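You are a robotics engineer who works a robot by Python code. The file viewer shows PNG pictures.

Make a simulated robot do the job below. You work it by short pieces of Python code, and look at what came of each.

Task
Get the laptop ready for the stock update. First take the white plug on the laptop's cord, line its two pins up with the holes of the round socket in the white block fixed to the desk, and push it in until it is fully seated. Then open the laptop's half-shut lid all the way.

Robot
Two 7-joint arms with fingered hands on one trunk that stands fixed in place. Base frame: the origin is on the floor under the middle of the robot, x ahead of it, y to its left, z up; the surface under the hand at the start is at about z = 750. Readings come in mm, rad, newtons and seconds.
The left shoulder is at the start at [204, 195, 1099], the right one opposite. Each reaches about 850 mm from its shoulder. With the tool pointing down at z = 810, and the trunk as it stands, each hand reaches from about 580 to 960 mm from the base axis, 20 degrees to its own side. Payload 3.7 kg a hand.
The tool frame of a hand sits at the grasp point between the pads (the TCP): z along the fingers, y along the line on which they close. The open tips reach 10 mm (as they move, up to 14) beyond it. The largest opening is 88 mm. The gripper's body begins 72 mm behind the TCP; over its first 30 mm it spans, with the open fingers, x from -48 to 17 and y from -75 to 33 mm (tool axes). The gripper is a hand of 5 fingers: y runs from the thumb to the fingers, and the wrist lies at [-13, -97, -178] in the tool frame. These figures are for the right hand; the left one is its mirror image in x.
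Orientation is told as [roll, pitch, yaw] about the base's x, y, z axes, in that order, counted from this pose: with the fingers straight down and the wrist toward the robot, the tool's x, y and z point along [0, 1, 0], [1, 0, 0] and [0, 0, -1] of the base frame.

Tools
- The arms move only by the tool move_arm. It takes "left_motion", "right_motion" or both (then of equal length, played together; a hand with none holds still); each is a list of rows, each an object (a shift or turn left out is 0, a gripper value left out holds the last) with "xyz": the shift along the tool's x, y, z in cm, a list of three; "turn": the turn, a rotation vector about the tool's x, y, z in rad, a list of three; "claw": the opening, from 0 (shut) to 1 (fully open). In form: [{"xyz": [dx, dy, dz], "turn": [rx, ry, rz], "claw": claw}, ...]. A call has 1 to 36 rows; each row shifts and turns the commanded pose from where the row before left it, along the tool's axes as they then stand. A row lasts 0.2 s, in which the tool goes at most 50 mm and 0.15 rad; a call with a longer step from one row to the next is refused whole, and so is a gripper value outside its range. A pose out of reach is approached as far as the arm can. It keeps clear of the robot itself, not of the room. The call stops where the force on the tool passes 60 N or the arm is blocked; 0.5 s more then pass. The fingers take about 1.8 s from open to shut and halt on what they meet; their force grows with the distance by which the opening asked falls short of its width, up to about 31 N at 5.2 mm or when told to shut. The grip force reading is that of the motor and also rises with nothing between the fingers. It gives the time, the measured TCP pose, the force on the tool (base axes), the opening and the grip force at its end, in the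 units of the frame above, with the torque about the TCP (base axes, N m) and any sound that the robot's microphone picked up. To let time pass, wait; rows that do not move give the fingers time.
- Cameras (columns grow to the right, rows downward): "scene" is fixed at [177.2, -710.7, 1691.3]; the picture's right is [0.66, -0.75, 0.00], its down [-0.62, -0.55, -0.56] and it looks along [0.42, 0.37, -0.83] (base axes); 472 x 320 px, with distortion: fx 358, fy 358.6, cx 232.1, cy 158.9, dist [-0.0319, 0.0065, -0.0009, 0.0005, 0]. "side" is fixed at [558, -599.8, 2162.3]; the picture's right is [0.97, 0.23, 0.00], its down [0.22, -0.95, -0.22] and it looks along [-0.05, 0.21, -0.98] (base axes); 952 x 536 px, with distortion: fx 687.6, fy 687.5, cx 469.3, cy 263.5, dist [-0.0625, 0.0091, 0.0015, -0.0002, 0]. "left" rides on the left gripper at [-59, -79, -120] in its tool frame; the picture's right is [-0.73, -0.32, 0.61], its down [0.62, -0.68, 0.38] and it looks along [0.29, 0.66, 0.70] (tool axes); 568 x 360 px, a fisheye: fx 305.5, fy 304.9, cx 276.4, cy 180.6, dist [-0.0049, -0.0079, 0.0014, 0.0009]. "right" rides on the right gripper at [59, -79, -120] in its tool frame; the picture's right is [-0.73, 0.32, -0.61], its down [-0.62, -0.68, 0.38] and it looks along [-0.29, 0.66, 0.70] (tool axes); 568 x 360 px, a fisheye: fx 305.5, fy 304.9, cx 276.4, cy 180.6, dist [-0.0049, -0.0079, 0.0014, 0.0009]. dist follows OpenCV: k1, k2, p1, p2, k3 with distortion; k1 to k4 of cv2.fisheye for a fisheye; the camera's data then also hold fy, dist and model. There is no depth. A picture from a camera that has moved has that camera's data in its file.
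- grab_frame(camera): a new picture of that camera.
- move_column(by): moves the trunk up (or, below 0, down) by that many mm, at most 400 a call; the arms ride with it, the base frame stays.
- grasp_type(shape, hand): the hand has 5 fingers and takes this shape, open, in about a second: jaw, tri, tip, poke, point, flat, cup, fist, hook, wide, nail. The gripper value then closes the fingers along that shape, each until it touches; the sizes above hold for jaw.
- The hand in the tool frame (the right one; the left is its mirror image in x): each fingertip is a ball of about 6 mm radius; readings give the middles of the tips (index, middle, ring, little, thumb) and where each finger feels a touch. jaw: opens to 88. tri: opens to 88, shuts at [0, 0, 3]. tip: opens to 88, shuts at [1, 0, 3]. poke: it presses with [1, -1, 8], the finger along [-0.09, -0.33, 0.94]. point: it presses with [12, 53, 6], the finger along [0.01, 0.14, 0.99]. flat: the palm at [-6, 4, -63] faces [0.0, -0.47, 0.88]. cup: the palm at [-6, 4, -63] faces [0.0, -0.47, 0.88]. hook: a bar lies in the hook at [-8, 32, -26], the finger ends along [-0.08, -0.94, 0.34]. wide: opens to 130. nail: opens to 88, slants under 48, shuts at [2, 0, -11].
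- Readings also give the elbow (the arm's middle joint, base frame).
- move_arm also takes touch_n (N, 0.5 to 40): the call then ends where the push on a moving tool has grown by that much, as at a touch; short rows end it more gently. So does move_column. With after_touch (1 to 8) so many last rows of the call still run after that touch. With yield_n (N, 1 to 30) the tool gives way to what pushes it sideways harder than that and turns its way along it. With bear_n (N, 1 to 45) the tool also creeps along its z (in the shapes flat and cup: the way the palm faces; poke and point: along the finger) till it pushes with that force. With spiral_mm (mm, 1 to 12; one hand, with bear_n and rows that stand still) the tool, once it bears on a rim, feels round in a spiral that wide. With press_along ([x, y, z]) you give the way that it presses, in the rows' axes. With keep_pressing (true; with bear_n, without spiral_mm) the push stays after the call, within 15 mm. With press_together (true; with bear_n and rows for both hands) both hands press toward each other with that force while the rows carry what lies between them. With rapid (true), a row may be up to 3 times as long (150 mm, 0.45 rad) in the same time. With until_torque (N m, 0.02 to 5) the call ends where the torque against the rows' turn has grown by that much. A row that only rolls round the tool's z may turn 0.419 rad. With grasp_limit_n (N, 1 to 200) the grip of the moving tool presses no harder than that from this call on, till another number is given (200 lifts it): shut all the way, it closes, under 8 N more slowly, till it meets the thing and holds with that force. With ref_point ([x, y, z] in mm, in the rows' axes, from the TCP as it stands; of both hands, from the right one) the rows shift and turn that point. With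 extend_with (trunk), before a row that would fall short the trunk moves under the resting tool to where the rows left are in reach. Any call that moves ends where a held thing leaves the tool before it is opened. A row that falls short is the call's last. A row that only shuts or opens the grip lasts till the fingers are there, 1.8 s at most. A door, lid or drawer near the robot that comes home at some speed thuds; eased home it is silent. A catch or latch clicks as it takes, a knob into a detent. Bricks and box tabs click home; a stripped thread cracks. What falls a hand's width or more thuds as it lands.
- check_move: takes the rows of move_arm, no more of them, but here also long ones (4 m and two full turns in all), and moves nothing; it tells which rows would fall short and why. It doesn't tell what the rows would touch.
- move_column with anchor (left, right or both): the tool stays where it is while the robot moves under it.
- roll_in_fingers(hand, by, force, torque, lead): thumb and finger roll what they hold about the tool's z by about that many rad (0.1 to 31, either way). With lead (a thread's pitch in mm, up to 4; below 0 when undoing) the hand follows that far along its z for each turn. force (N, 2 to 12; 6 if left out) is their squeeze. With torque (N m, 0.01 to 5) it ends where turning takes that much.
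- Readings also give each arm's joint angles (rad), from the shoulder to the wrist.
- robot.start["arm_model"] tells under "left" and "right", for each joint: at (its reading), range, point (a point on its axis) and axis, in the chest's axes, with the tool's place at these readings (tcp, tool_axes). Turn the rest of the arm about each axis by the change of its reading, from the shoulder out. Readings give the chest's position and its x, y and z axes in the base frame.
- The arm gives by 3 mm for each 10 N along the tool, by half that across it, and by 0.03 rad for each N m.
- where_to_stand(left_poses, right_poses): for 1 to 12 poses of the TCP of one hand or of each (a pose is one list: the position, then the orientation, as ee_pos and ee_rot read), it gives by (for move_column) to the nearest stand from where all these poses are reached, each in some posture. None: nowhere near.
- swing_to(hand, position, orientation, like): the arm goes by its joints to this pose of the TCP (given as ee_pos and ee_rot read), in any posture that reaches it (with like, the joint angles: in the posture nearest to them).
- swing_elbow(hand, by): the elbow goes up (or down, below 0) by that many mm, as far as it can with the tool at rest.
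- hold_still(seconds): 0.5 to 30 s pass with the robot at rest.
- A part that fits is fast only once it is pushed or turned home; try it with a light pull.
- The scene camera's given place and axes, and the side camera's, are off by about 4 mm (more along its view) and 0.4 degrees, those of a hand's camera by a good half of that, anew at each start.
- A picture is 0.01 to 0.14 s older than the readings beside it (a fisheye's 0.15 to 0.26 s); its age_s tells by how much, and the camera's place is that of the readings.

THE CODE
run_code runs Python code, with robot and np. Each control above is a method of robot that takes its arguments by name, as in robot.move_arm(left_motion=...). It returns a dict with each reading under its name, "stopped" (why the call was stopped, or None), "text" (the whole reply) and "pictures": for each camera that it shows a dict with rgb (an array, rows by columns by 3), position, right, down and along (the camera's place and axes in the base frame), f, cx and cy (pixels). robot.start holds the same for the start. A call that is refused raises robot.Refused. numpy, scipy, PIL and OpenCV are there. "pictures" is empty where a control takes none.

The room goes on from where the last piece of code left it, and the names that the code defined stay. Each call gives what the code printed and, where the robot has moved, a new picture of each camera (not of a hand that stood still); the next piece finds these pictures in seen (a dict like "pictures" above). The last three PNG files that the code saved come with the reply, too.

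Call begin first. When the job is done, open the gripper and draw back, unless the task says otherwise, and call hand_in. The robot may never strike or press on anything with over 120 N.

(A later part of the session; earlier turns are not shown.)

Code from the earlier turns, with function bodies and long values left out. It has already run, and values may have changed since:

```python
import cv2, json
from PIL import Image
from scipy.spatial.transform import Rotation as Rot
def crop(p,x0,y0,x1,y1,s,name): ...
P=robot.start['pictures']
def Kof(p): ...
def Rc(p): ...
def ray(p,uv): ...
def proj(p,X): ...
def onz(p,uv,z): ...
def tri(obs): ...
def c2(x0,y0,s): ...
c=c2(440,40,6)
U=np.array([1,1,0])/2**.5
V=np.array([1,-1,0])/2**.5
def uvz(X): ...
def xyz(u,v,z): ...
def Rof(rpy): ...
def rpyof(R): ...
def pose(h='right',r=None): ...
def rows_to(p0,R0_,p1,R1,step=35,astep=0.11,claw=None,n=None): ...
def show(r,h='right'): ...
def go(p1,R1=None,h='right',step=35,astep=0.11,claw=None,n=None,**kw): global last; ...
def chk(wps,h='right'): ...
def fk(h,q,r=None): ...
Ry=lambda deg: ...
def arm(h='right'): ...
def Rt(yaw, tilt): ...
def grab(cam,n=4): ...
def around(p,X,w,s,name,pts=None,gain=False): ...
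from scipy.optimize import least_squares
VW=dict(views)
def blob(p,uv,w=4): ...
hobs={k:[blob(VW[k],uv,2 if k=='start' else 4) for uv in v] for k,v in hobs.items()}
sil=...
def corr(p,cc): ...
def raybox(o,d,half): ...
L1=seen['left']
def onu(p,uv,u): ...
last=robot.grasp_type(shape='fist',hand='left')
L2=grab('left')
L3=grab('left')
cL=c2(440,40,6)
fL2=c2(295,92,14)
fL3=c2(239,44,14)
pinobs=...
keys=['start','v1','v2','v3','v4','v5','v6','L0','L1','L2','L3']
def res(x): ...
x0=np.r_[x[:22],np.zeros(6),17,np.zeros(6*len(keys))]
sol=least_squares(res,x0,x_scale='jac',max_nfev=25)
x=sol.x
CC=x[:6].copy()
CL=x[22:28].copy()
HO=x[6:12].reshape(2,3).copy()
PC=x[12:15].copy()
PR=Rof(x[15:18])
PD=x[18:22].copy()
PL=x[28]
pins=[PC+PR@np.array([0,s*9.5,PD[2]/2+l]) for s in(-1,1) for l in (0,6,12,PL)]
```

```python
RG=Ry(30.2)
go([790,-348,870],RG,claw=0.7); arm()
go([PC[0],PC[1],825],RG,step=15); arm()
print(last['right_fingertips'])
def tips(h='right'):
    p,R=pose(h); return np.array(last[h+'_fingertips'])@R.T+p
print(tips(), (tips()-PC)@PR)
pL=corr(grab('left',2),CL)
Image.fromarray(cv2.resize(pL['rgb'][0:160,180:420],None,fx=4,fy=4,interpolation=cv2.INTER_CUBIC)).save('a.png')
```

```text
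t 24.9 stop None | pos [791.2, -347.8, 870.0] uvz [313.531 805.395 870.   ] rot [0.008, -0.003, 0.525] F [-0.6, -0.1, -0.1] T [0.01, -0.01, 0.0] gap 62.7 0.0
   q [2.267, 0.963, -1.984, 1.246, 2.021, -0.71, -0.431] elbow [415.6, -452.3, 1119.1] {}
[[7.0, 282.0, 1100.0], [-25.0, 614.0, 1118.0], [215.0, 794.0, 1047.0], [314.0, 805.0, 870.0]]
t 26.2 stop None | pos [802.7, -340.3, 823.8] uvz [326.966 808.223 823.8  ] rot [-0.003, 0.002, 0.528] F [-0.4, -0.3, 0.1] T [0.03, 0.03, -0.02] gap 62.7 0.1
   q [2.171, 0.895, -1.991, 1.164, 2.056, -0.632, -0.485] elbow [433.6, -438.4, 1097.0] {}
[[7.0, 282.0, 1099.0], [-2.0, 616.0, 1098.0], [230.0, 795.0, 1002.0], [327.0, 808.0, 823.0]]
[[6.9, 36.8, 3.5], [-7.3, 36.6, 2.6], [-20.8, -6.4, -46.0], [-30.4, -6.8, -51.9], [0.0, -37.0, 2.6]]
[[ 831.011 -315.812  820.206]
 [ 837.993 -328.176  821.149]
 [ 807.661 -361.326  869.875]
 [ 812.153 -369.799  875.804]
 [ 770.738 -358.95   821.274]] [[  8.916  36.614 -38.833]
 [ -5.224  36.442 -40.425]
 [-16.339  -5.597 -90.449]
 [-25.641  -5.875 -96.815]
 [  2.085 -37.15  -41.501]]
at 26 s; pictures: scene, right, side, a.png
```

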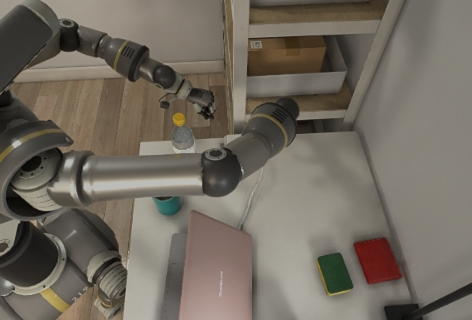

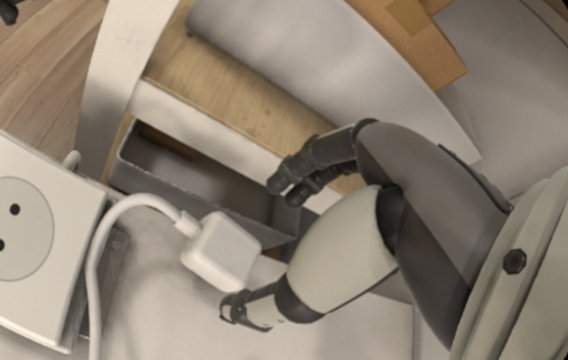

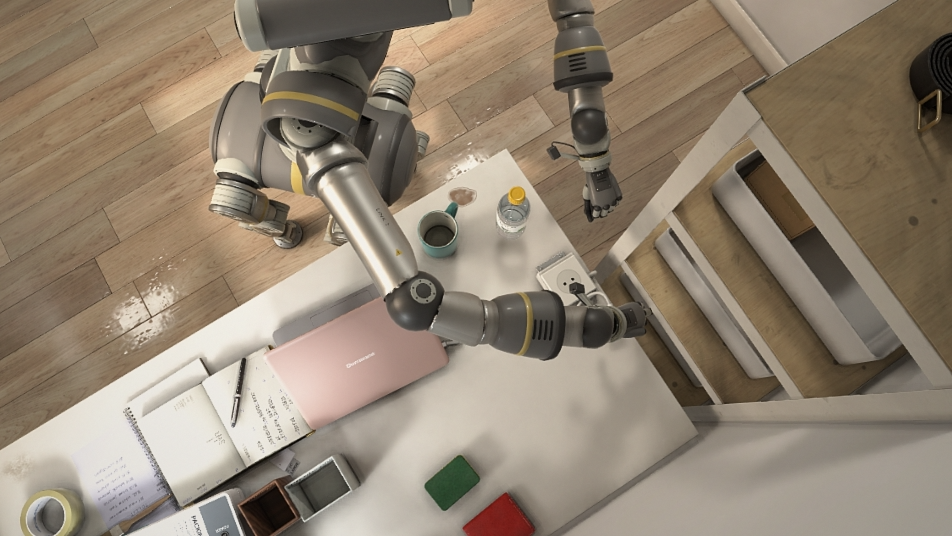

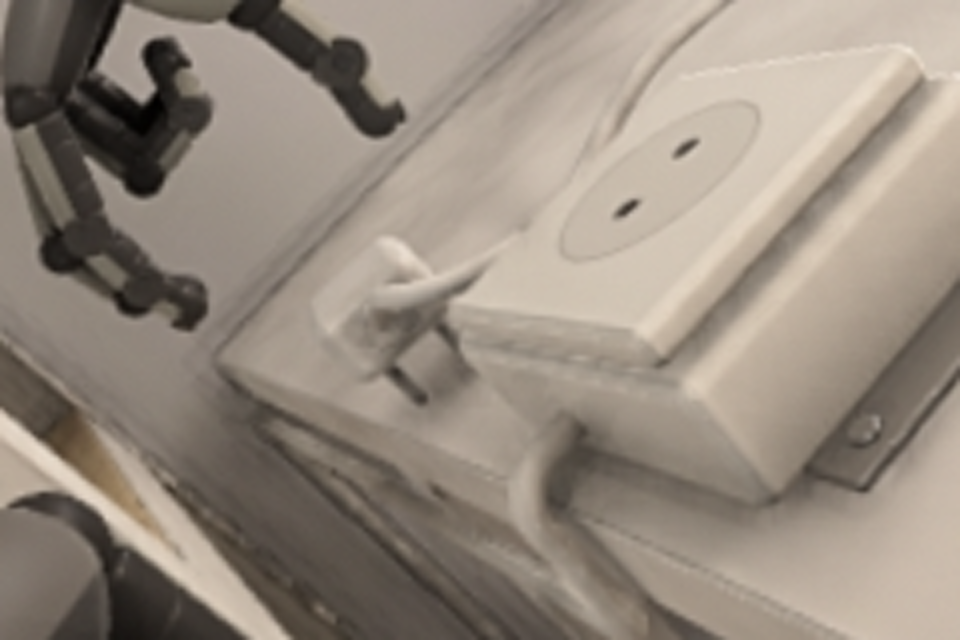

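```python
def lview(name='a.png',box=(180,0,420,160),s=4,n=2,pts=None):
    p=corr(grab('left',n),CL);x0,y0,x1,y1=box
    im=cv2.resize(p['rgb'][y0:y1,x0:x1],None,fx=s,fy=s,interpolation=cv2.INTER_CUBIC)
    if pts is not None:
        for q in proj(p,pts): cv2.circle(im,(int((q[0]-x0+.5)*s),int((q[1]-y0+.5)*s)),3,(255,0,0),-1)
    Image.fromarray(im).save(name); return p
go([PC[0],PC[1],783.5],RG,step=8,touch_n=3); arm()
print((tips()-PC)@PR)
lview(box=(220,20,340,120),s=8,pts=tips())
```

```text
t 28.2 stop None | pos [803.3, -340.0, 783.5] uvz [327.603 808.435 783.5  ] rot [-0.003, 0.002, 0.528] F [-0.2, -0.5, -0.9] T [-0.05, -0.04, 0.0] gap 62.7 0.0
   q [2.065, 0.867, -1.946, 1.105, 2.072, -0.586, -0.541] elbow [441.2, -429.5, 1076.9] {}
[[6.0, 281.0, 1098.0], [6.0, 615.0, 1073.0], [230.0, 794.0, 960.0], [327.0, 807.0, 782.0]]
[[  7.037  36.581   1.429]
 [ -7.102  36.409  -0.163]
 [-18.217  -5.63  -50.187]
 [-27.519  -5.908 -56.553]
 [  0.207 -37.183  -1.239]]
at 28 s; pictures: scene, right, side, a.png
```

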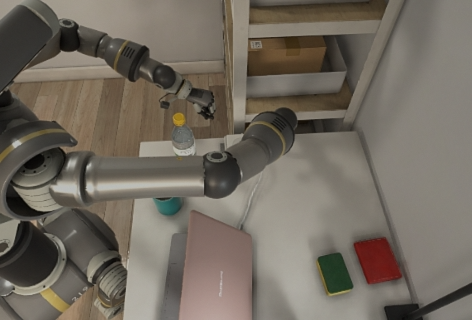

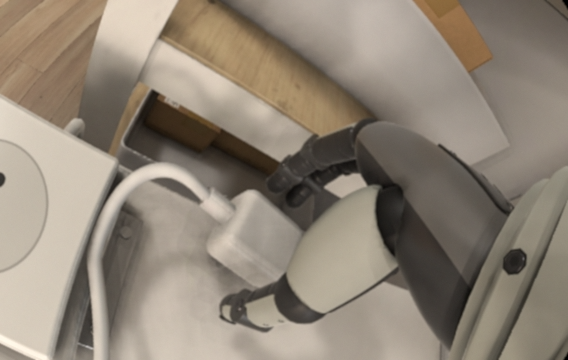

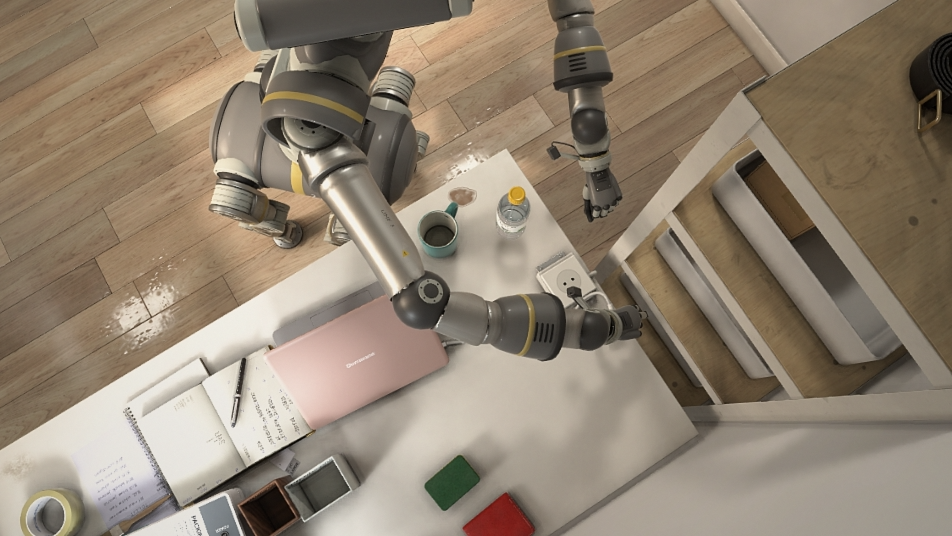

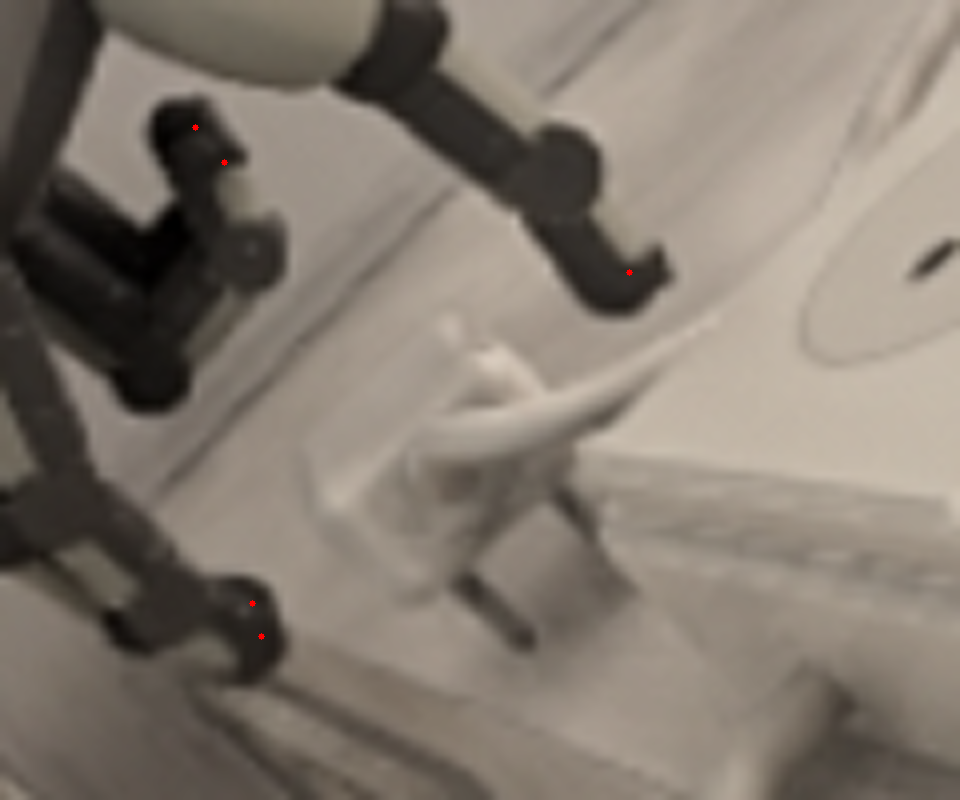

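```python
G0=grab('right',2)
last=robot.move_arm(right_motion=[{'claw':0.55},{'claw':0.46},{'claw':0.41},{'claw':0.36},{'claw':0.0},{},{}]); show(last); print(last['text'])
print((tips()-PC)@PR)
lview(box=(220,20,340,120),s=8)
```

```text
t 30.9 stop None | pos [803.5, -340.8, 783.4] uvz [327.178 809.142 783.4  ] rot [-0.003, 0.002, 0.528] F [-0.6, -0.7, -0.3] T [0.01, -0.04, -0.01] gap 26.4 31.0
   q [2.065, 0.867, -1.946, 1.105, 2.072, -0.586, -0.541] elbow [441.2, -429.5, 1076.9] {'right_touch': [[7.3, 19.1, 3.5], [-8.7, 18.7, 3.6], None, None, [0.0, -17.2, 2.4]]}
t: 30.9
left_ee_pos: [720.7, -126.5, 774.8]
left_ee_rot: [0.001, -0.293, -1.049]
left_ft_force: [-0.7, 0.1, 0.1]
left_mean force: [0.06, 0.01, 0.01]
left_wrist_torque: [0.02, 0.0, -0.02]
left_finger_gap: 80.6
left_finger_force: 0.1
left_shape: fist
left_fingertips: [[-4.8, -4.4, -49.0], [7.5, -5.2, -48.1], [20.8, -7.8, -53.4], [31.3, -8.0, -56.6], [-16.2, 15.5, -15.5]]
left_joint angles: [1.908, 0.286, -1.819, 1.415, 1.056, -0.321, 0.41]
left_elbow: [523.0, 261.1, 1021.6]
right_ee_pos: [803.5, -340.8, 783.4]
right_ee_rot: [-0.003, 0.002, 0.528]
right_ft_force: [-0.6, -0.7, -0.3]
right_mean force: [-0.01, 0.19, 0.29]
right_wrist_torque: [0.01, -0.04, -0.01]
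right_finger_gap: 26.4
right_finger_force: 31.0
right_shape: tri
right_fingertips: [[7.1, 21.8, 3.1], [-9.1, 21.8, 3.0], [-21.1, -5.9, -52.7], [-30.6, -6.4, -56.4], [0.2, -19.5, 1.8]]
right_touch: [[7.3, 19.1, 3.5], [-8.7, 18.7, 3.6], -, -, [0.0, -17.2, 2.4]]
right_joint angles: [2.065, 0.867, -1.946, 1.105, 2.072, -0.586, -0.541]
right_elbow: [441.2, -429.5, 1076.9]
right joints allow a turn about the tool's z of: [0.175, -0.698]
trunk travel left (down, up): [-125.0, 290.0]
chest position: [186.2, 0.4, 1108.5]
chest axes: [[0.8511, 0.0, -0.525], [0.0, 1.0, 0.0], [0.525, 0.0, 0.8511]]
[[  6.465  21.36    0.807]
 [ -9.711  21.373  -0.079]
 [-18.987  -5.231 -56.823]
 [-28.296  -5.652 -60.989]
 [ -0.354 -19.902  -1.628]]
at 31 s; pictures: scene, right, side, a.png
```

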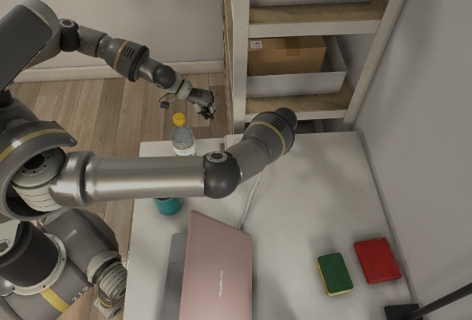

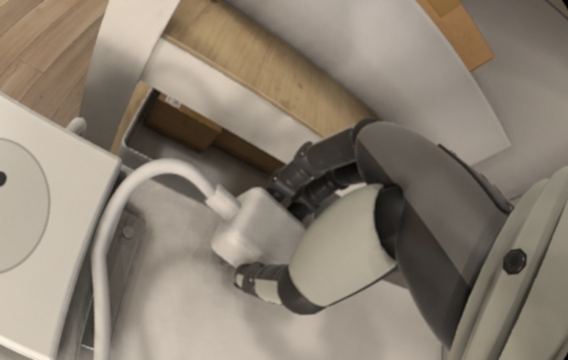

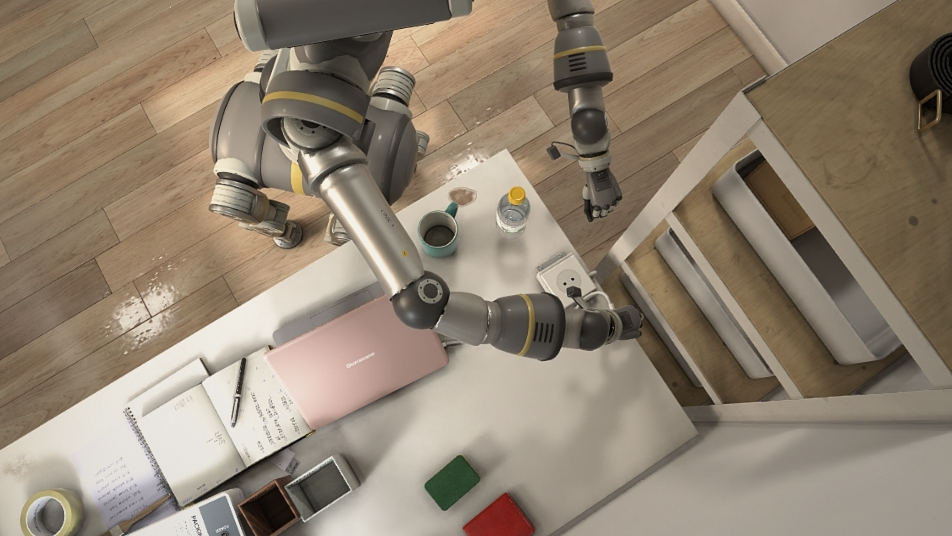

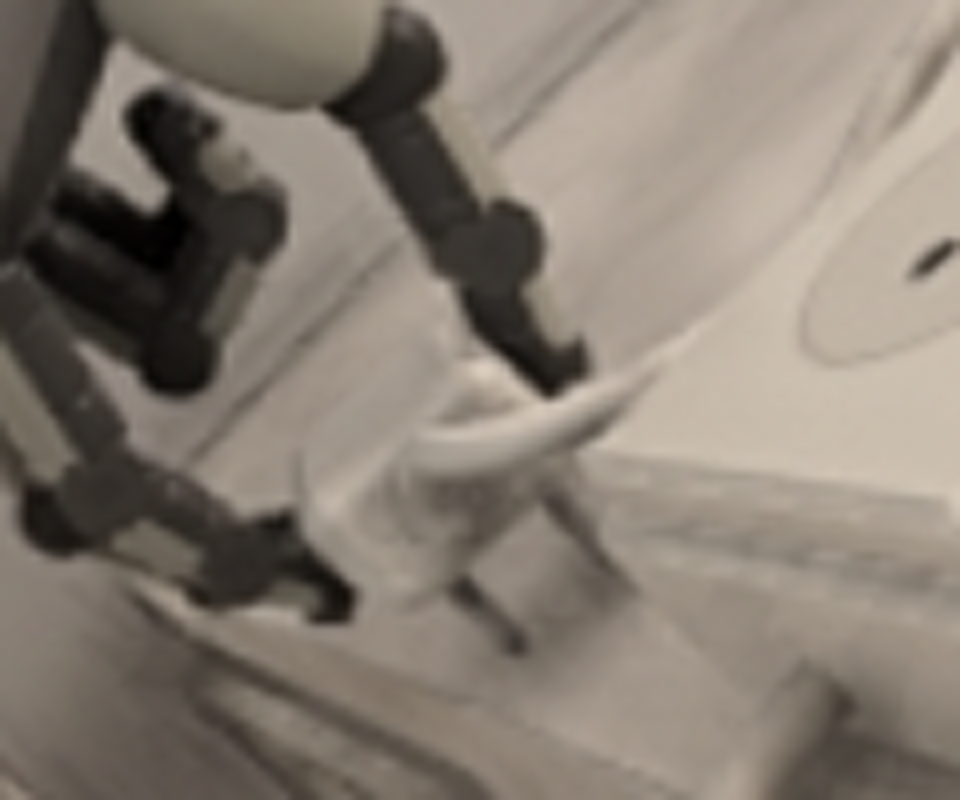

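```python
HC=HO.mean(0); hy=np.degrees(np.arctan2(*(HO[0]-HO[1])[[1,0]])); print(HC,hy)
go([PC[0],PC[1],850],RG,step=12); print(last['right_touch'])
G1=grab('right',2)
chk([([HC[0],HC[1],850],Ry(45)),([HC[0],HC[1],800],Ry(45))])
go([HC[0],HC[1],850],Ry(45),step=15); arm(); print(last['right_touch'])
lview(box=(220,0,420,120),s=5)
```

```text
[ 694.229 -284.06   788.097] 45.12314206919515
t 33.2 stop None | pos [802.7, -340.1, 849.6] uvz [327.108 808.082 849.6  ] rot [-0.003, 0.002, 0.528] F [-1.2, -1.3, -1.1] T [-0.01, -0.03, 0.03] gap 25.8 31.7
   q [2.22, 0.902, -1.991, 1.178, 2.042, -0.677, -0.457] elbow [432.4, -439.9, 1109.0] {'right_touch': [[8.2, 18.6, 3.4], [-8.0, 18.7, 3.2], None, None, [0.2, -16.7, 2.1]]}
[[8.2, 18.6, 3.4], [-8.0, 18.7, 3.2], None, None, [0.2, -16.7, 2.1]]
every row is in reach
right fingertips at the last pose, as now bent (base frame): [[705.0, -263.0, 798.0], [716.0, -274.0, 798.0], [707.0, -302.0, 855.0], [713.0, -310.0, 859.0], [681.0, -298.0, 798.0]]
t 35.7 stop None | pos [695.5, -283.3, 852.7] uvz [291.469 692.116 852.7  ] rot [0.006, -0.006, 0.786] F [-0.5, 0.3, -0.9] T [0.0, -0.02, -0.04] gap 25.9 31.3
   q [2.325, 1.14, -2.044, 1.7, 1.874, -0.654, -0.405] elbow [365.0, -483.3, 1117.5] {'right_touch': [[7.7, 19.2, 3.7], [-8.1, 18.6, 3.0], None, None, [-0.5, -17.0, 1.5]]}
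[[7.0, 282.0, 1099.0], [-84.0, 603.0, 1118.0], [193.0, 706.0, 1030.0], [291.0, 693.0, 852.0]]
[[7.7, 19.2, 3.7], [-8.1, 18.6, 3.0], None, None, [-0.5, -17.0, 1.5]]
at 36 s; pictures: scene, right, side, a.png
```

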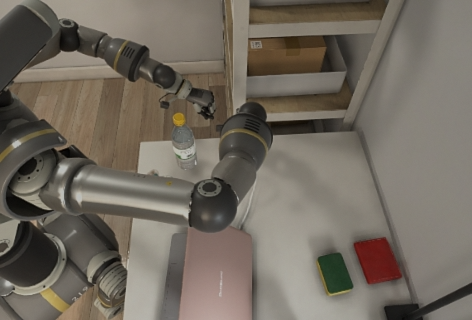

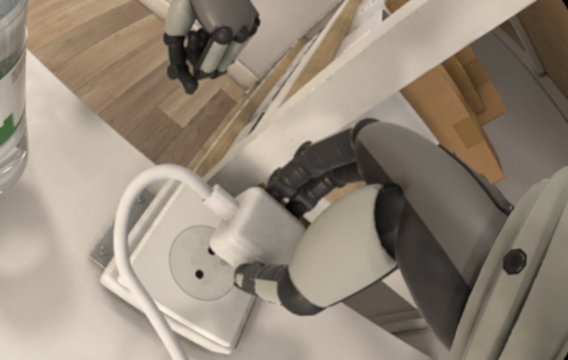

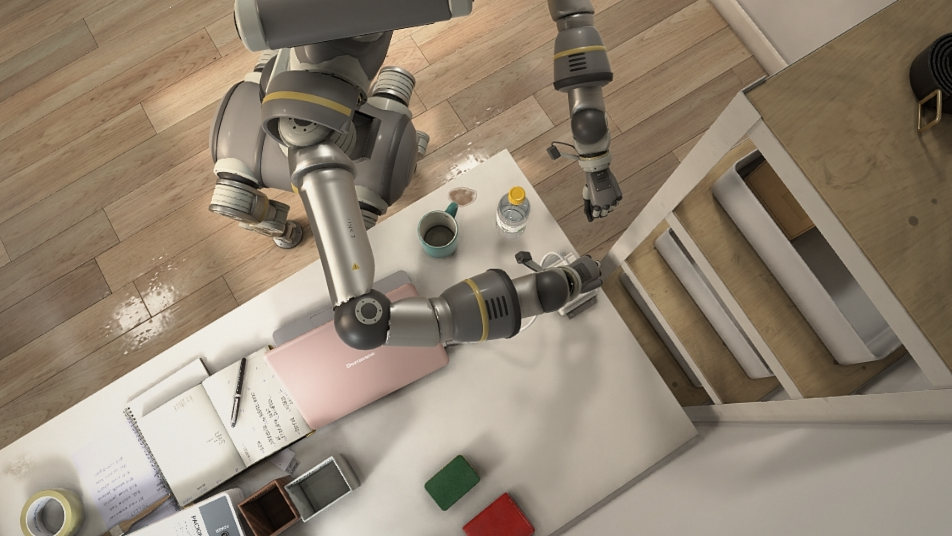

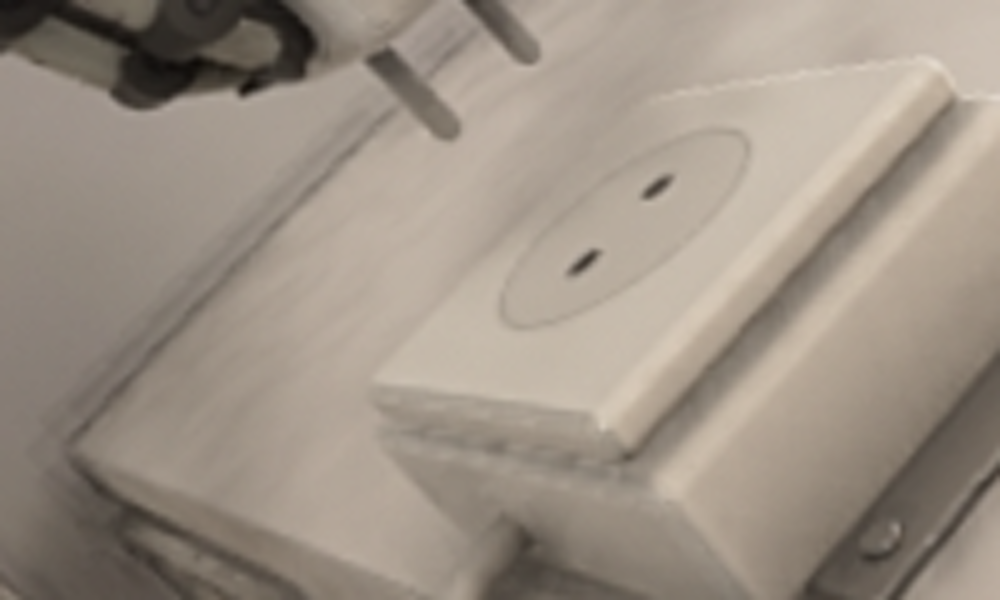

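```python
IH=[];ims=[]
for yaw in (20,70,45):
    go([HC[0],HC[1],834],Ry(yaw),step=10,astep=0.08)
    last=robot.hold_still(seconds=0.5)
    pl=grab('left',4); pr=grab('right',3); IH.append((pose(),pl,pr))
    ims.append(cv2.resize(pl['rgb'][0:70,290:380],None,fx=10,fy=10,interpolation=cv2.INTER_CUBIC))
for im,nm in zip(ims,'abc'): Image.fromarray(im).save(nm+'.png')
print(last['right_touch'])
```

```text
t 38.2 stop None | pos [694.0, -285.1, 833.5] uvz [289.136 692.328 833.5  ] rot [-0.002, -0.001, 0.348] F [-0.1, -0.1, -0.4] T [-0.01, 0.0, -0.03] gap 26.0 31.3
   q [2.339, 1.145, -2.121, 1.85, 1.21, -0.62, 0.56] elbow [363.2, -486.4, 1120.3] {'right_touch': [[6.6, 19.5, 2.4], [-7.8, 19.8, 2.5], None, None, [1.1, -17.0, 2.0]]}
t 41.3 stop None | pos [693.7, -282.9, 832.9] uvz [290.479 690.56  832.9  ] rot [-0.004, 0.001, 1.22] F [0.5, -0.2, -0.1] T [-0.02, -0.01, 0.0] gap 26.0 30.8
   q [2.14, 1.07, -1.866, 1.499, 2.182, -0.894, -1.075] elbow [389.3, -471.6, 1093.4] {'right_touch': [[6.6, 18.8, 2.4], [-7.9, 18.7, 2.8], None, None, [0.7, -16.2, 2.1]]}
t 43.4 stop None | pos [695.5, -286.2, 834.8] uvz [289.419 694.167 834.8  ] rot [0.002, 0.002, 0.789] F [0.2, 0.6, 0.2] T [0.01, 0.0, -0.02] gap 26.0 31.4
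   q [2.26, 1.131, -2.025, 1.681, 1.862, -0.632, -0.422] elbow [371.2, -485.7, 1111.9] {'right_touch': [[6.3, 19.0, 3.9], [-8.1, 18.9, 2.9], None, None, [1.0, -17.0, 2.0]]}
[[6.4, 18.9, 3.1], [-6.9, 19.2, 3.3], None, None, [0.2, -16.9, 2.2]]
at 44 s; pictures: scene, right, side, a.png, b.png, c.png
```

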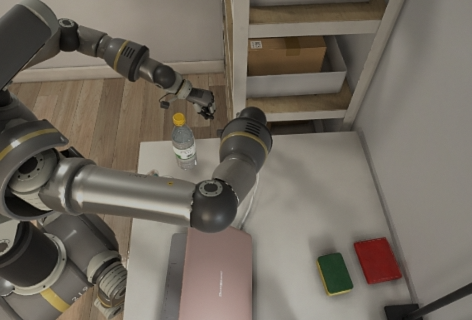

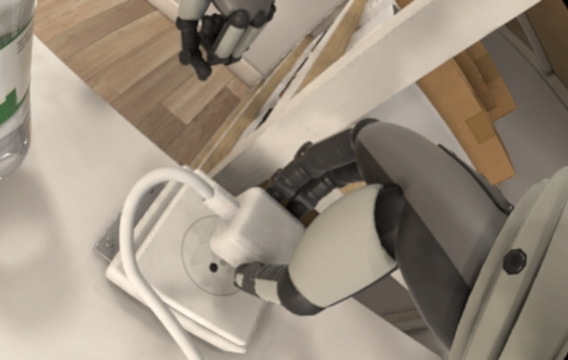

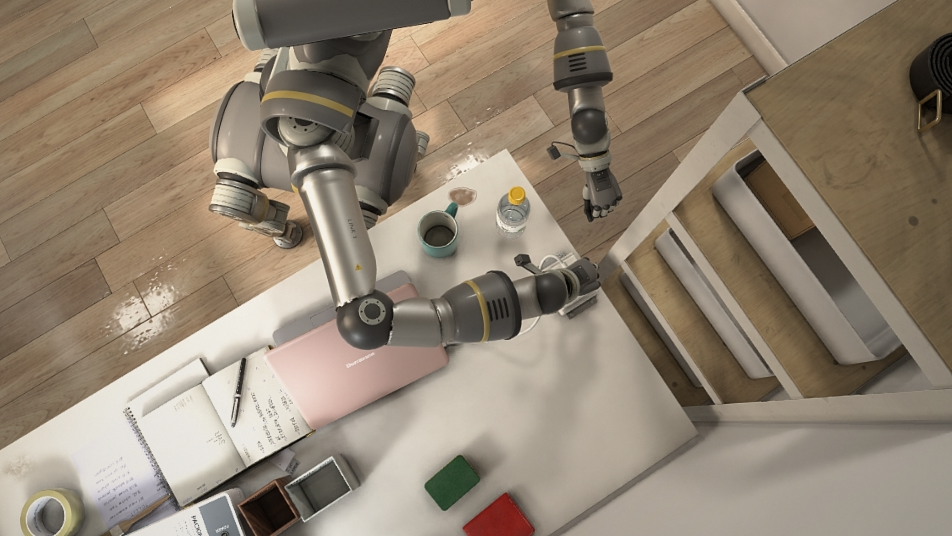

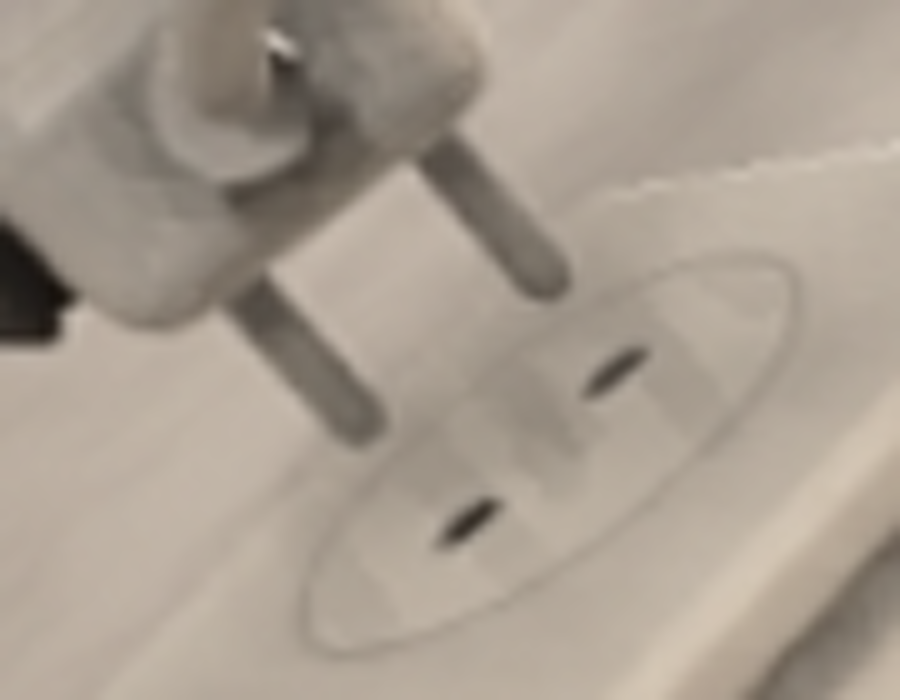

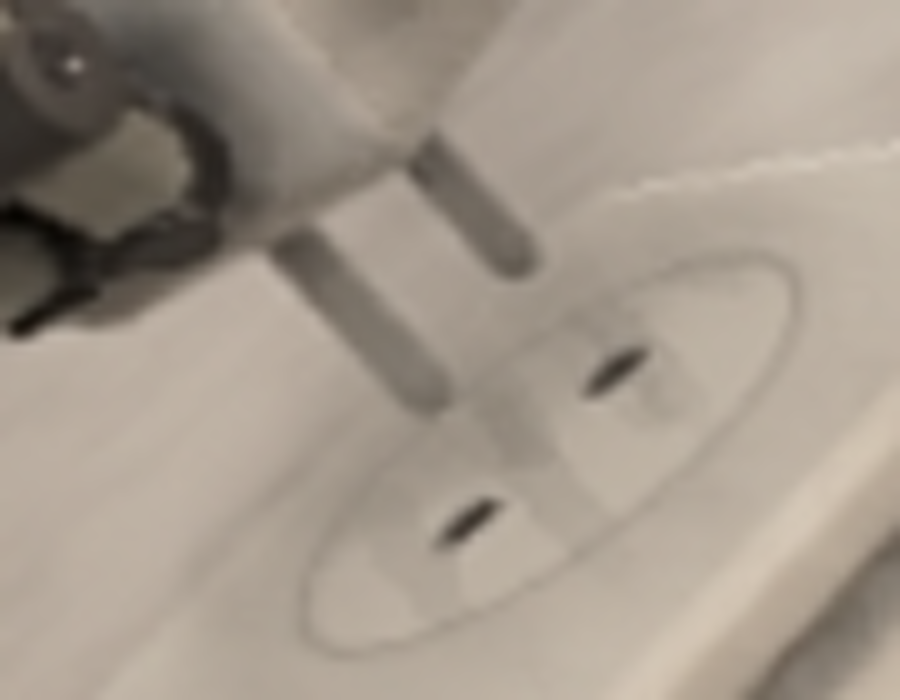

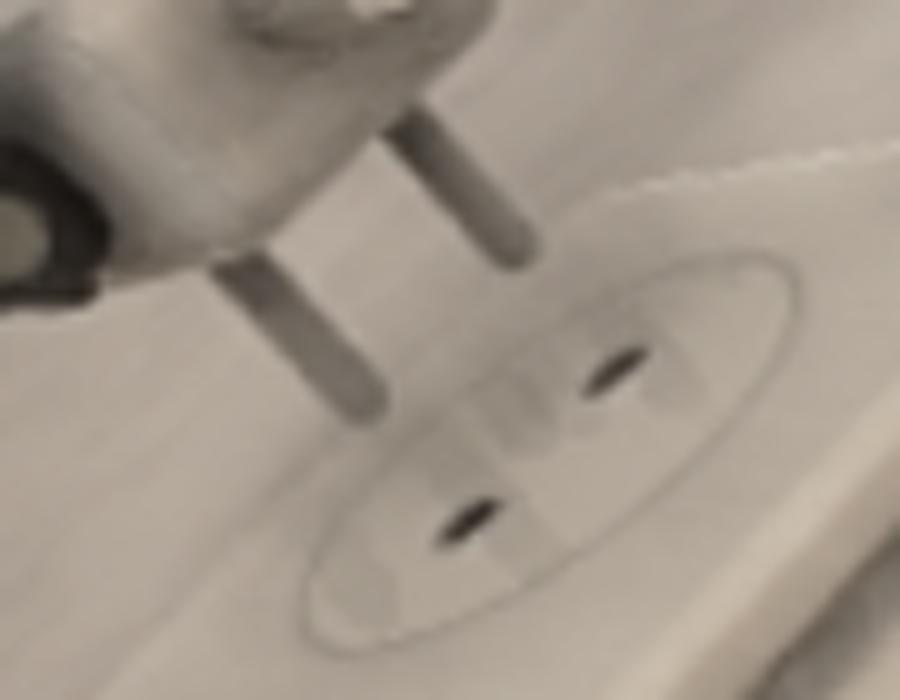

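```python
fI=c2(290,0,10)
obs=[[(255,305),(358,418),(445,165),(543,275)],[(305,260),(424,387),(435,168),(513,256)],[(250,280),(360,397),(415,135),(512,243)]]
pl=corr(IH[2][1],CL)
hp=np.array([fI(468,523),fI(616,372)]); off=(hp-proj(pl,HO)).mean(0); print('hole px offset',hp-proj(pl,HO))
def res2(x):
    t=x[:3];Rp=Rot.from_rotvec(x[3:6]).as_matrix();out=[]
    for i,(((p,R),_,_),o) in enumerate(zip(IH,obs)):
        dp=x[6+3*i:9+3*i];out+=list(dp/.5*.15)
        for j,s in enumerate((1,-1)):
            T=p+dp+R@(t+Rp@np.array([0,s*9.55,0]));B=p+dp+R@(t+Rp@np.array([0,s*9.55,-15]))
            tt,bb=proj(pl,[T,B])+off
            out+=list(tt-fI(*o[2*j+1]));e=(tt-bb)/np.linalg.norm(tt-bb);w=np.array(fI(*o[2*j]))-bb;out.append(e[0]*w[1]-e[1]*w[0])
    return np.array(out)
s2=least_squares(res2,np.r_[0,0,31,0,0,0,np.zeros(9)]);print(s2.x[:3],np.degrees(s2.x[3:6]),s2.x[6:],s2.fun)
J=s2.jac;print('sd',np.sqrt(np.diag(np.linalg.inv(J.T@J)))[:6]*.15*np.array([1,1,1,57,57,57]))
TP=s2.x[:3].copy();RP=Rot.from_rotvec(s2.x[3:6]).as_matrix()
(p,R),_,pr=IH[2];prc=corr(pr,CC)
cen=p+R@(TP+RP@np.array([0,0,-17-11.5]));print('center in tool',TP+RP@np.array([0,0,-17-11.5]))
def boxsil(pc,cen,Rb,half,r):
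    rs=np.random.RandomState(0);n=rs.randn(3000,3);n/=np.linalg.norm(n,axis=1)[:,None]
    pts=cen+(np.sign(n)*(half-r)+r*n)@Rb.T
    return cv2.convexHull(proj(pc,pts).astype(np.float32))[:,0]
def ov(pc,hull,box,s,name):
    x0,y0,x1,y1=box;im=cv2.resize(pc['rgb'][y0:y1,x0:x1],None,fx=s,fy=s,interpolation=cv2.INTER_CUBIC)
    cv2.polylines(im,[((hull-[x0,y0]+.5)*s).astype(np.int32)],True,(255,0,0),1);Image.fromarray(im).save(name)
ov(prc,boxsil(prc,cen,R@RP,np.array([20,18,11.5]),5),(180,160,330,310),6,'a.png')
```

```text
hole px offset [[-0.863  0.418]
 [-0.537  0.199]]
[ 3.784  1.429 31.956] [1.119 2.305 1.995] [-0.021  0.182 -0.961  0.223 -0.36   0.945  0.041  0.268  0.018] [-0.006  0.055 -0.288 -0.083  0.05   0.01  -0.102  0.015  0.178  0.067
 -0.108  0.284 -0.007  0.202 -0.028  0.054 -0.154  0.036  0.012  0.08
  0.005  0.077 -0.068  0.146 -0.084  0.073 -0.135]
sd [0.673 0.431 0.356 0.28  0.758 0.471]
center in tool [2.628 1.966 3.485]
at 44 s; pictures: a.png
```

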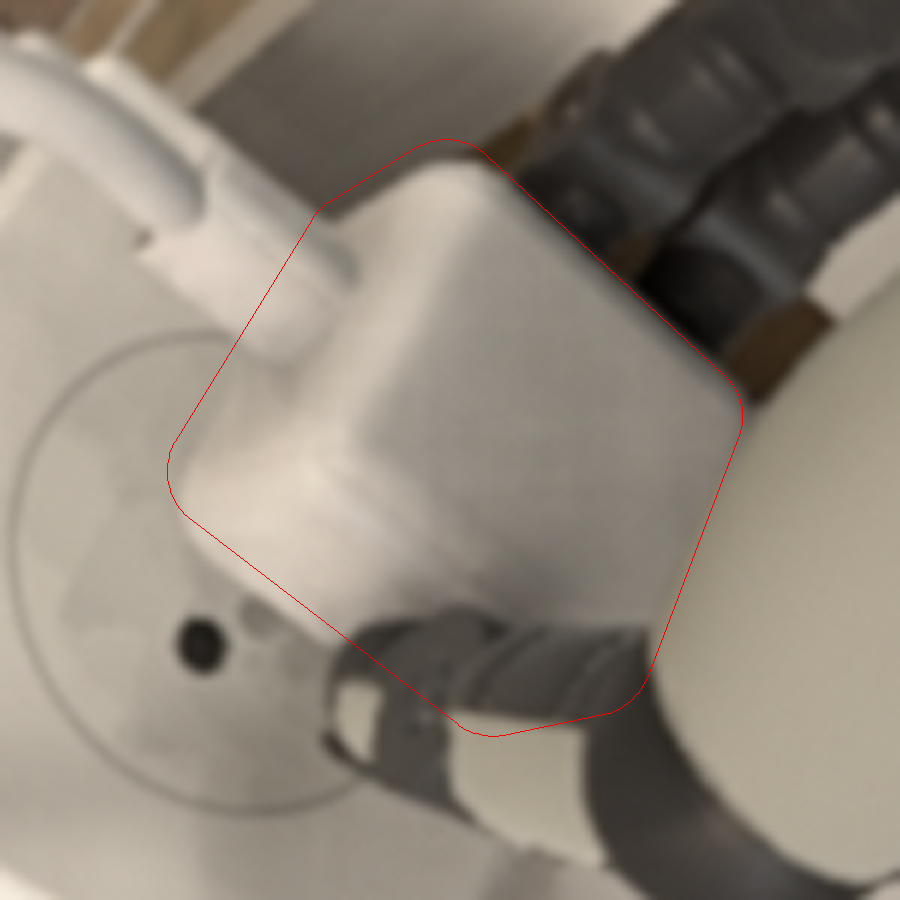

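```python
fR=c2(180,160,6)
offR=np.array(fR(201,646))-proj(prc,HO[1])[0];print('offR',offR)
def res3(x):
    t=x[:3];Rp=Rot.from_rotvec(x[3:6]).as_matrix();(p,R),_,_=IH[2]
    T=p+x[12:15]+R@(t+Rp@np.array([0,-9.55,0]))
    return np.r_[res2(x),(proj(prc,T)[0]+offR-fR(260,617))*.4]
s3=least_squares(res3,s2.x);print(s3.x[:3],np.degrees(s3.x[3:6]),s3.x[6:],s3.fun[-2:])
TP=s3.x[:3].copy();RP=Rot.from_rotvec(s3.x[3:6]).as_matrix()
Rplug=Ry(hy)            # wanted plug axes
RI=Rplug@RP.T
def tcp_for(h,du=0,dv=0): return HC+du*U+dv*V+np.array([0,0,h+2])-RI@TP   # pin tip ends h above the face
print(rpyof(RI),tcp_for(4))
go(tcp_for(4),RI,step=3,touch_n=4)
last=robot.hold_still(seconds=0.5);show(last);print(last['right_mean force'] if 'right_mean force' in last else '')
def look2():
    p,R=pose();pp=[p+R@(TP+RP@np.array([0,s*9.55,0])) for s in(1,-1)]
    print('model pins uvz',[uvz(q) for q in pp],'holes',uvz(HO[0]),uvz(HO[1]))
    l=corr(grab('left',3),CL);r=corr(grab('right',3),CC)
    Image.fromarray(cv2.resize(l['rgb'][0:70,290:380],None,fx=10,fy=10,interpolation=cv2.INTER_CUBIC)).save('a.png')
    Image.fromarray(cv2.resize(r['rgb'][160:310,180:330],None,fx=6,fy=6,interpolation=cv2.INTER_CUBIC)).save('b.png')
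    print('left px pins',((proj(l,pp)+off)-[290,0]+.5)*10,'right px',((proj(r,pp+[HO[1]])+offR)-[180,160]+.5)*6)
    return l,r
l,r=look2()
```

```text
offR [1.361 2.351]
[ 3.008  1.028 32.219] [1.192 2.226 2.287] [ 0.32   0.369 -0.901 -0.091 -0.501  0.969  0.156 -0.049 -0.067] [ 0.142 -0.124]
[-0.039 -0.02   0.828] [ 694.379 -286.47   826.382]
t 44.9 stop None | pos [693.0, -285.7, 825.3] uvz [288.005 692.045 825.3  ] rot [-0.04, -0.02, 0.827] F [0.5, 0.4, 0.4] T [-0.01, 0.02, 0.0] gap 25.2 30.6
   q [2.234, 1.143, -2.019, 1.696, 1.841, -0.586, -0.473] elbow [367.9, -489.0, 1106.4] {'right_touch': [[6.6, 18.4, 4.1], [-7.1, 18.7, 3.1], None, None, [-1.7, -17.7, 2.3]]}
t 45.4 stop None | pos [693.0, -285.9, 825.2] uvz [287.863 692.187 825.2  ] rot [-0.04, -0.02, 0.827] F [-0.5, 0.8, 0.0] T [0.0, 0.0, 0.03] gap 25.2 31.1
   q [2.234, 1.143, -2.019, 1.696, 1.843, -0.586, -0.473] elbow [367.9, -489.0, 1106.4] {'right_touch': [[6.1, 18.6, 2.6], [-7.4, 19.4, 3.0], None, None, [-1.4, -17.4, 1.1]]}
[0.24, 0.57, -0.74]
model pins uvz [array([299.014, 690.39 , 792.913]), array([279.914, 690.414, 792.913])] holes [299.644 691.734 788.067] [280.424 691.775 788.126]
left px pins [[446.439 473.84 ]
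 [592.741 326.203]] right px [[326.079 474.102]
 [241.878 625.41 ]
 [230.406 637.559]]
at 45 s; pictures: scene, right, side, a.png, b.png
```

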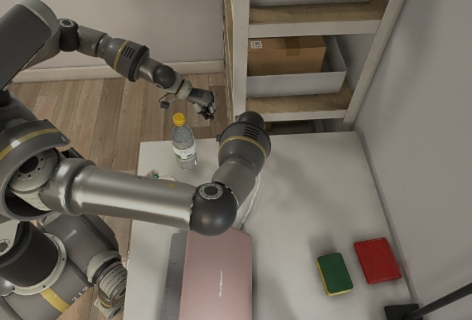

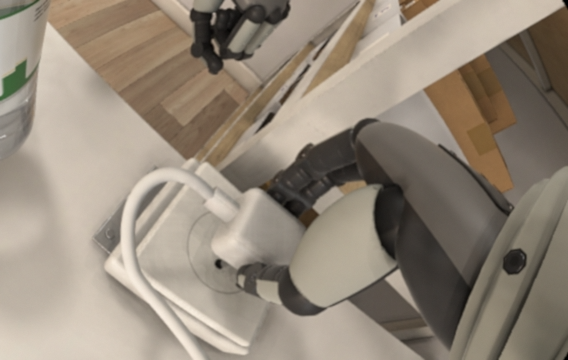

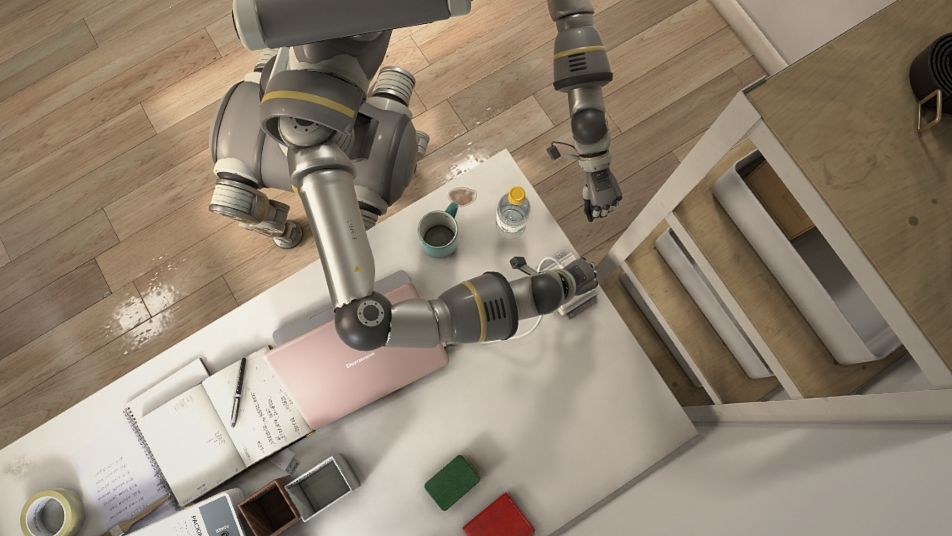

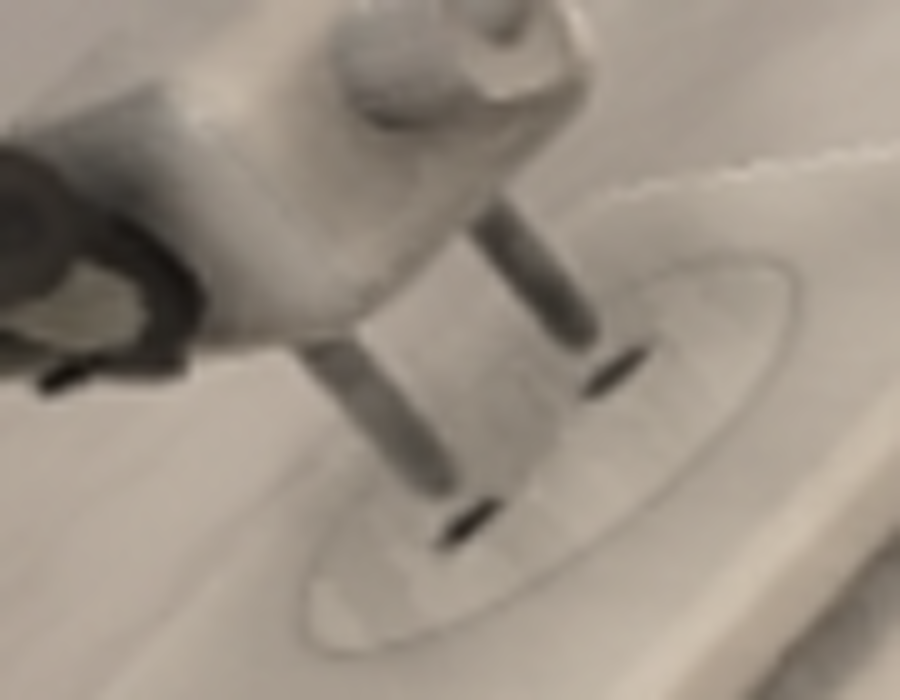

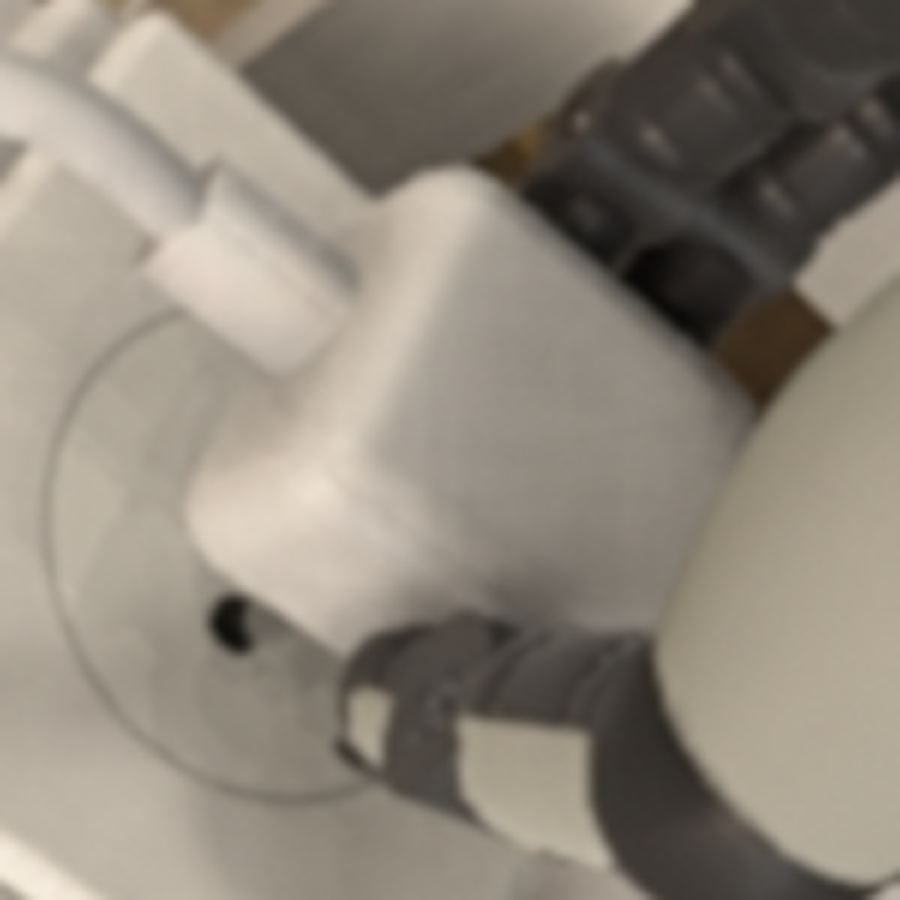

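```python
def meas(l,r,lfar,lnear,rnear,rhole,lh=((468,523),(616,372))):
    oL=(np.array([fI(*lh[0]),fI(*lh[1])])-proj(l,HO));oR=np.array(fR(*rhole))-proj(r,HO[1])[0]
    X,e=tri([(l,np.array(fI(*lnear))-oL[1]),(r,np.array(fR(*rnear))-oR)])
    print('near pin rel. hole',uvz(X-HO[1]),e)
    Y=onz(l,np.array(fI(*lfar))-oL[0],X[2]);print('far pin (same z)',uvz(Y-HO[0]),np.linalg.norm(X-Y))
    o,d=ray(l,np.array(fI(*lfar))-oL[0]);w=o-X;bq=w@d;disc=bq*bq-(w@w-19.15**2);Z=o+d*(-bq-np.sqrt(disc));print('far pin (19.15 away)',uvz(Z-HO[0]))
meas(l,r,(435,473),(578,328),(263,620),(233,624))
for s,(sh,tp) in enumerate((((335,360),(435,473)),((497,228),(578,328)))):
    q=proj(l,[HO[s]+[0,0,20],HO[s]+[0,0,5]]);print('pin dir',np.degrees(np.arctan2(tp[1]-sh[1],tp[0]-sh[0])),'vertical',np.degrees(np.arctan2(*(q[1]-q[0])[::-1])))
```

```text
near pin rel. hole [-0.055  0.618  4.819] [0.0, 0.0]
far pin (same z) [-0.687  0.226  4.877] 18.593191256159542
far pin (19.15 away) [-0.193 -0.901  5.265]
pin dir 48.49259316085605 vertical 49.62579378647422
pin dir 50.99252744787896 vertical 50.84962605605825
at 45 s; pictures: none, as the robot has not moved
```

```python
def rel(d,n=1,h='right',**kw):
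    global last
    p,R=pose(h);v=(R.T@np.array(d,float)/n/10).tolist()
    last=robot.move_arm(**{h+'_motion':[{'xyz':v} for i in range(n)]},**kw);show(last,h);return last
rel([0.1,0.1,-9],n=6,touch_n=8)
last=robot.hold_still(seconds=0.5);show(last);print(last['right_mean force'])
l,r=look2()
```

```text
t 47.0 stop None | pos [693.7, -285.3, 818.2] uvz [288.782 692.258 818.2  ] rot [-0.04, -0.02, 0.827] F [1.0, -0.1, 1.0] T [0.0, 0.02, -0.03] gap 25.9 30.9
   q [2.213, 1.136, -2.018, 1.686, 1.841, -0.571, -0.48] elbow [366.2, -485.6, 1101.2] {'right_touch': [[5.3, 19.0, 3.1], [-7.0, 19.6, 3.3], None, None, [1.1, -16.7, 1.7]]}
t 47.5 stop None | pos [693.6, -285.2, 818.1] uvz [288.782 692.116 818.1  ] rot [-0.04, -0.02, 0.827] F [-0.1, 0.3, 1.6] T [-0.02, -0.02, -0.01] gap 25.9 31.0
   q [2.213, 1.136, -2.018, 1.686, 1.841, -0.571, -0.478] elbow [366.2, -485.6, 1101.2] {'right_touch': [[4.7, 18.7, 3.1], [-6.7, 18.7, 3.3], None, None, [0.8, -17.1, 2.2]]}
[0.68, 0.49, 1.99]
model pins uvz [array([299.933, 690.319, 785.813]), array([280.833, 690.343, 785.813])] holes [299.644 691.734 788.067] [280.424 691.775 788.126]
left px pins [[490.551 545.447]
 [634.814 397.313]] right px [[337.378 464.927]
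 [253.606 616.685]
 [275.607 624.9  ]]
at 47 s; pictures: scene, right, side, a.png, b.png
```

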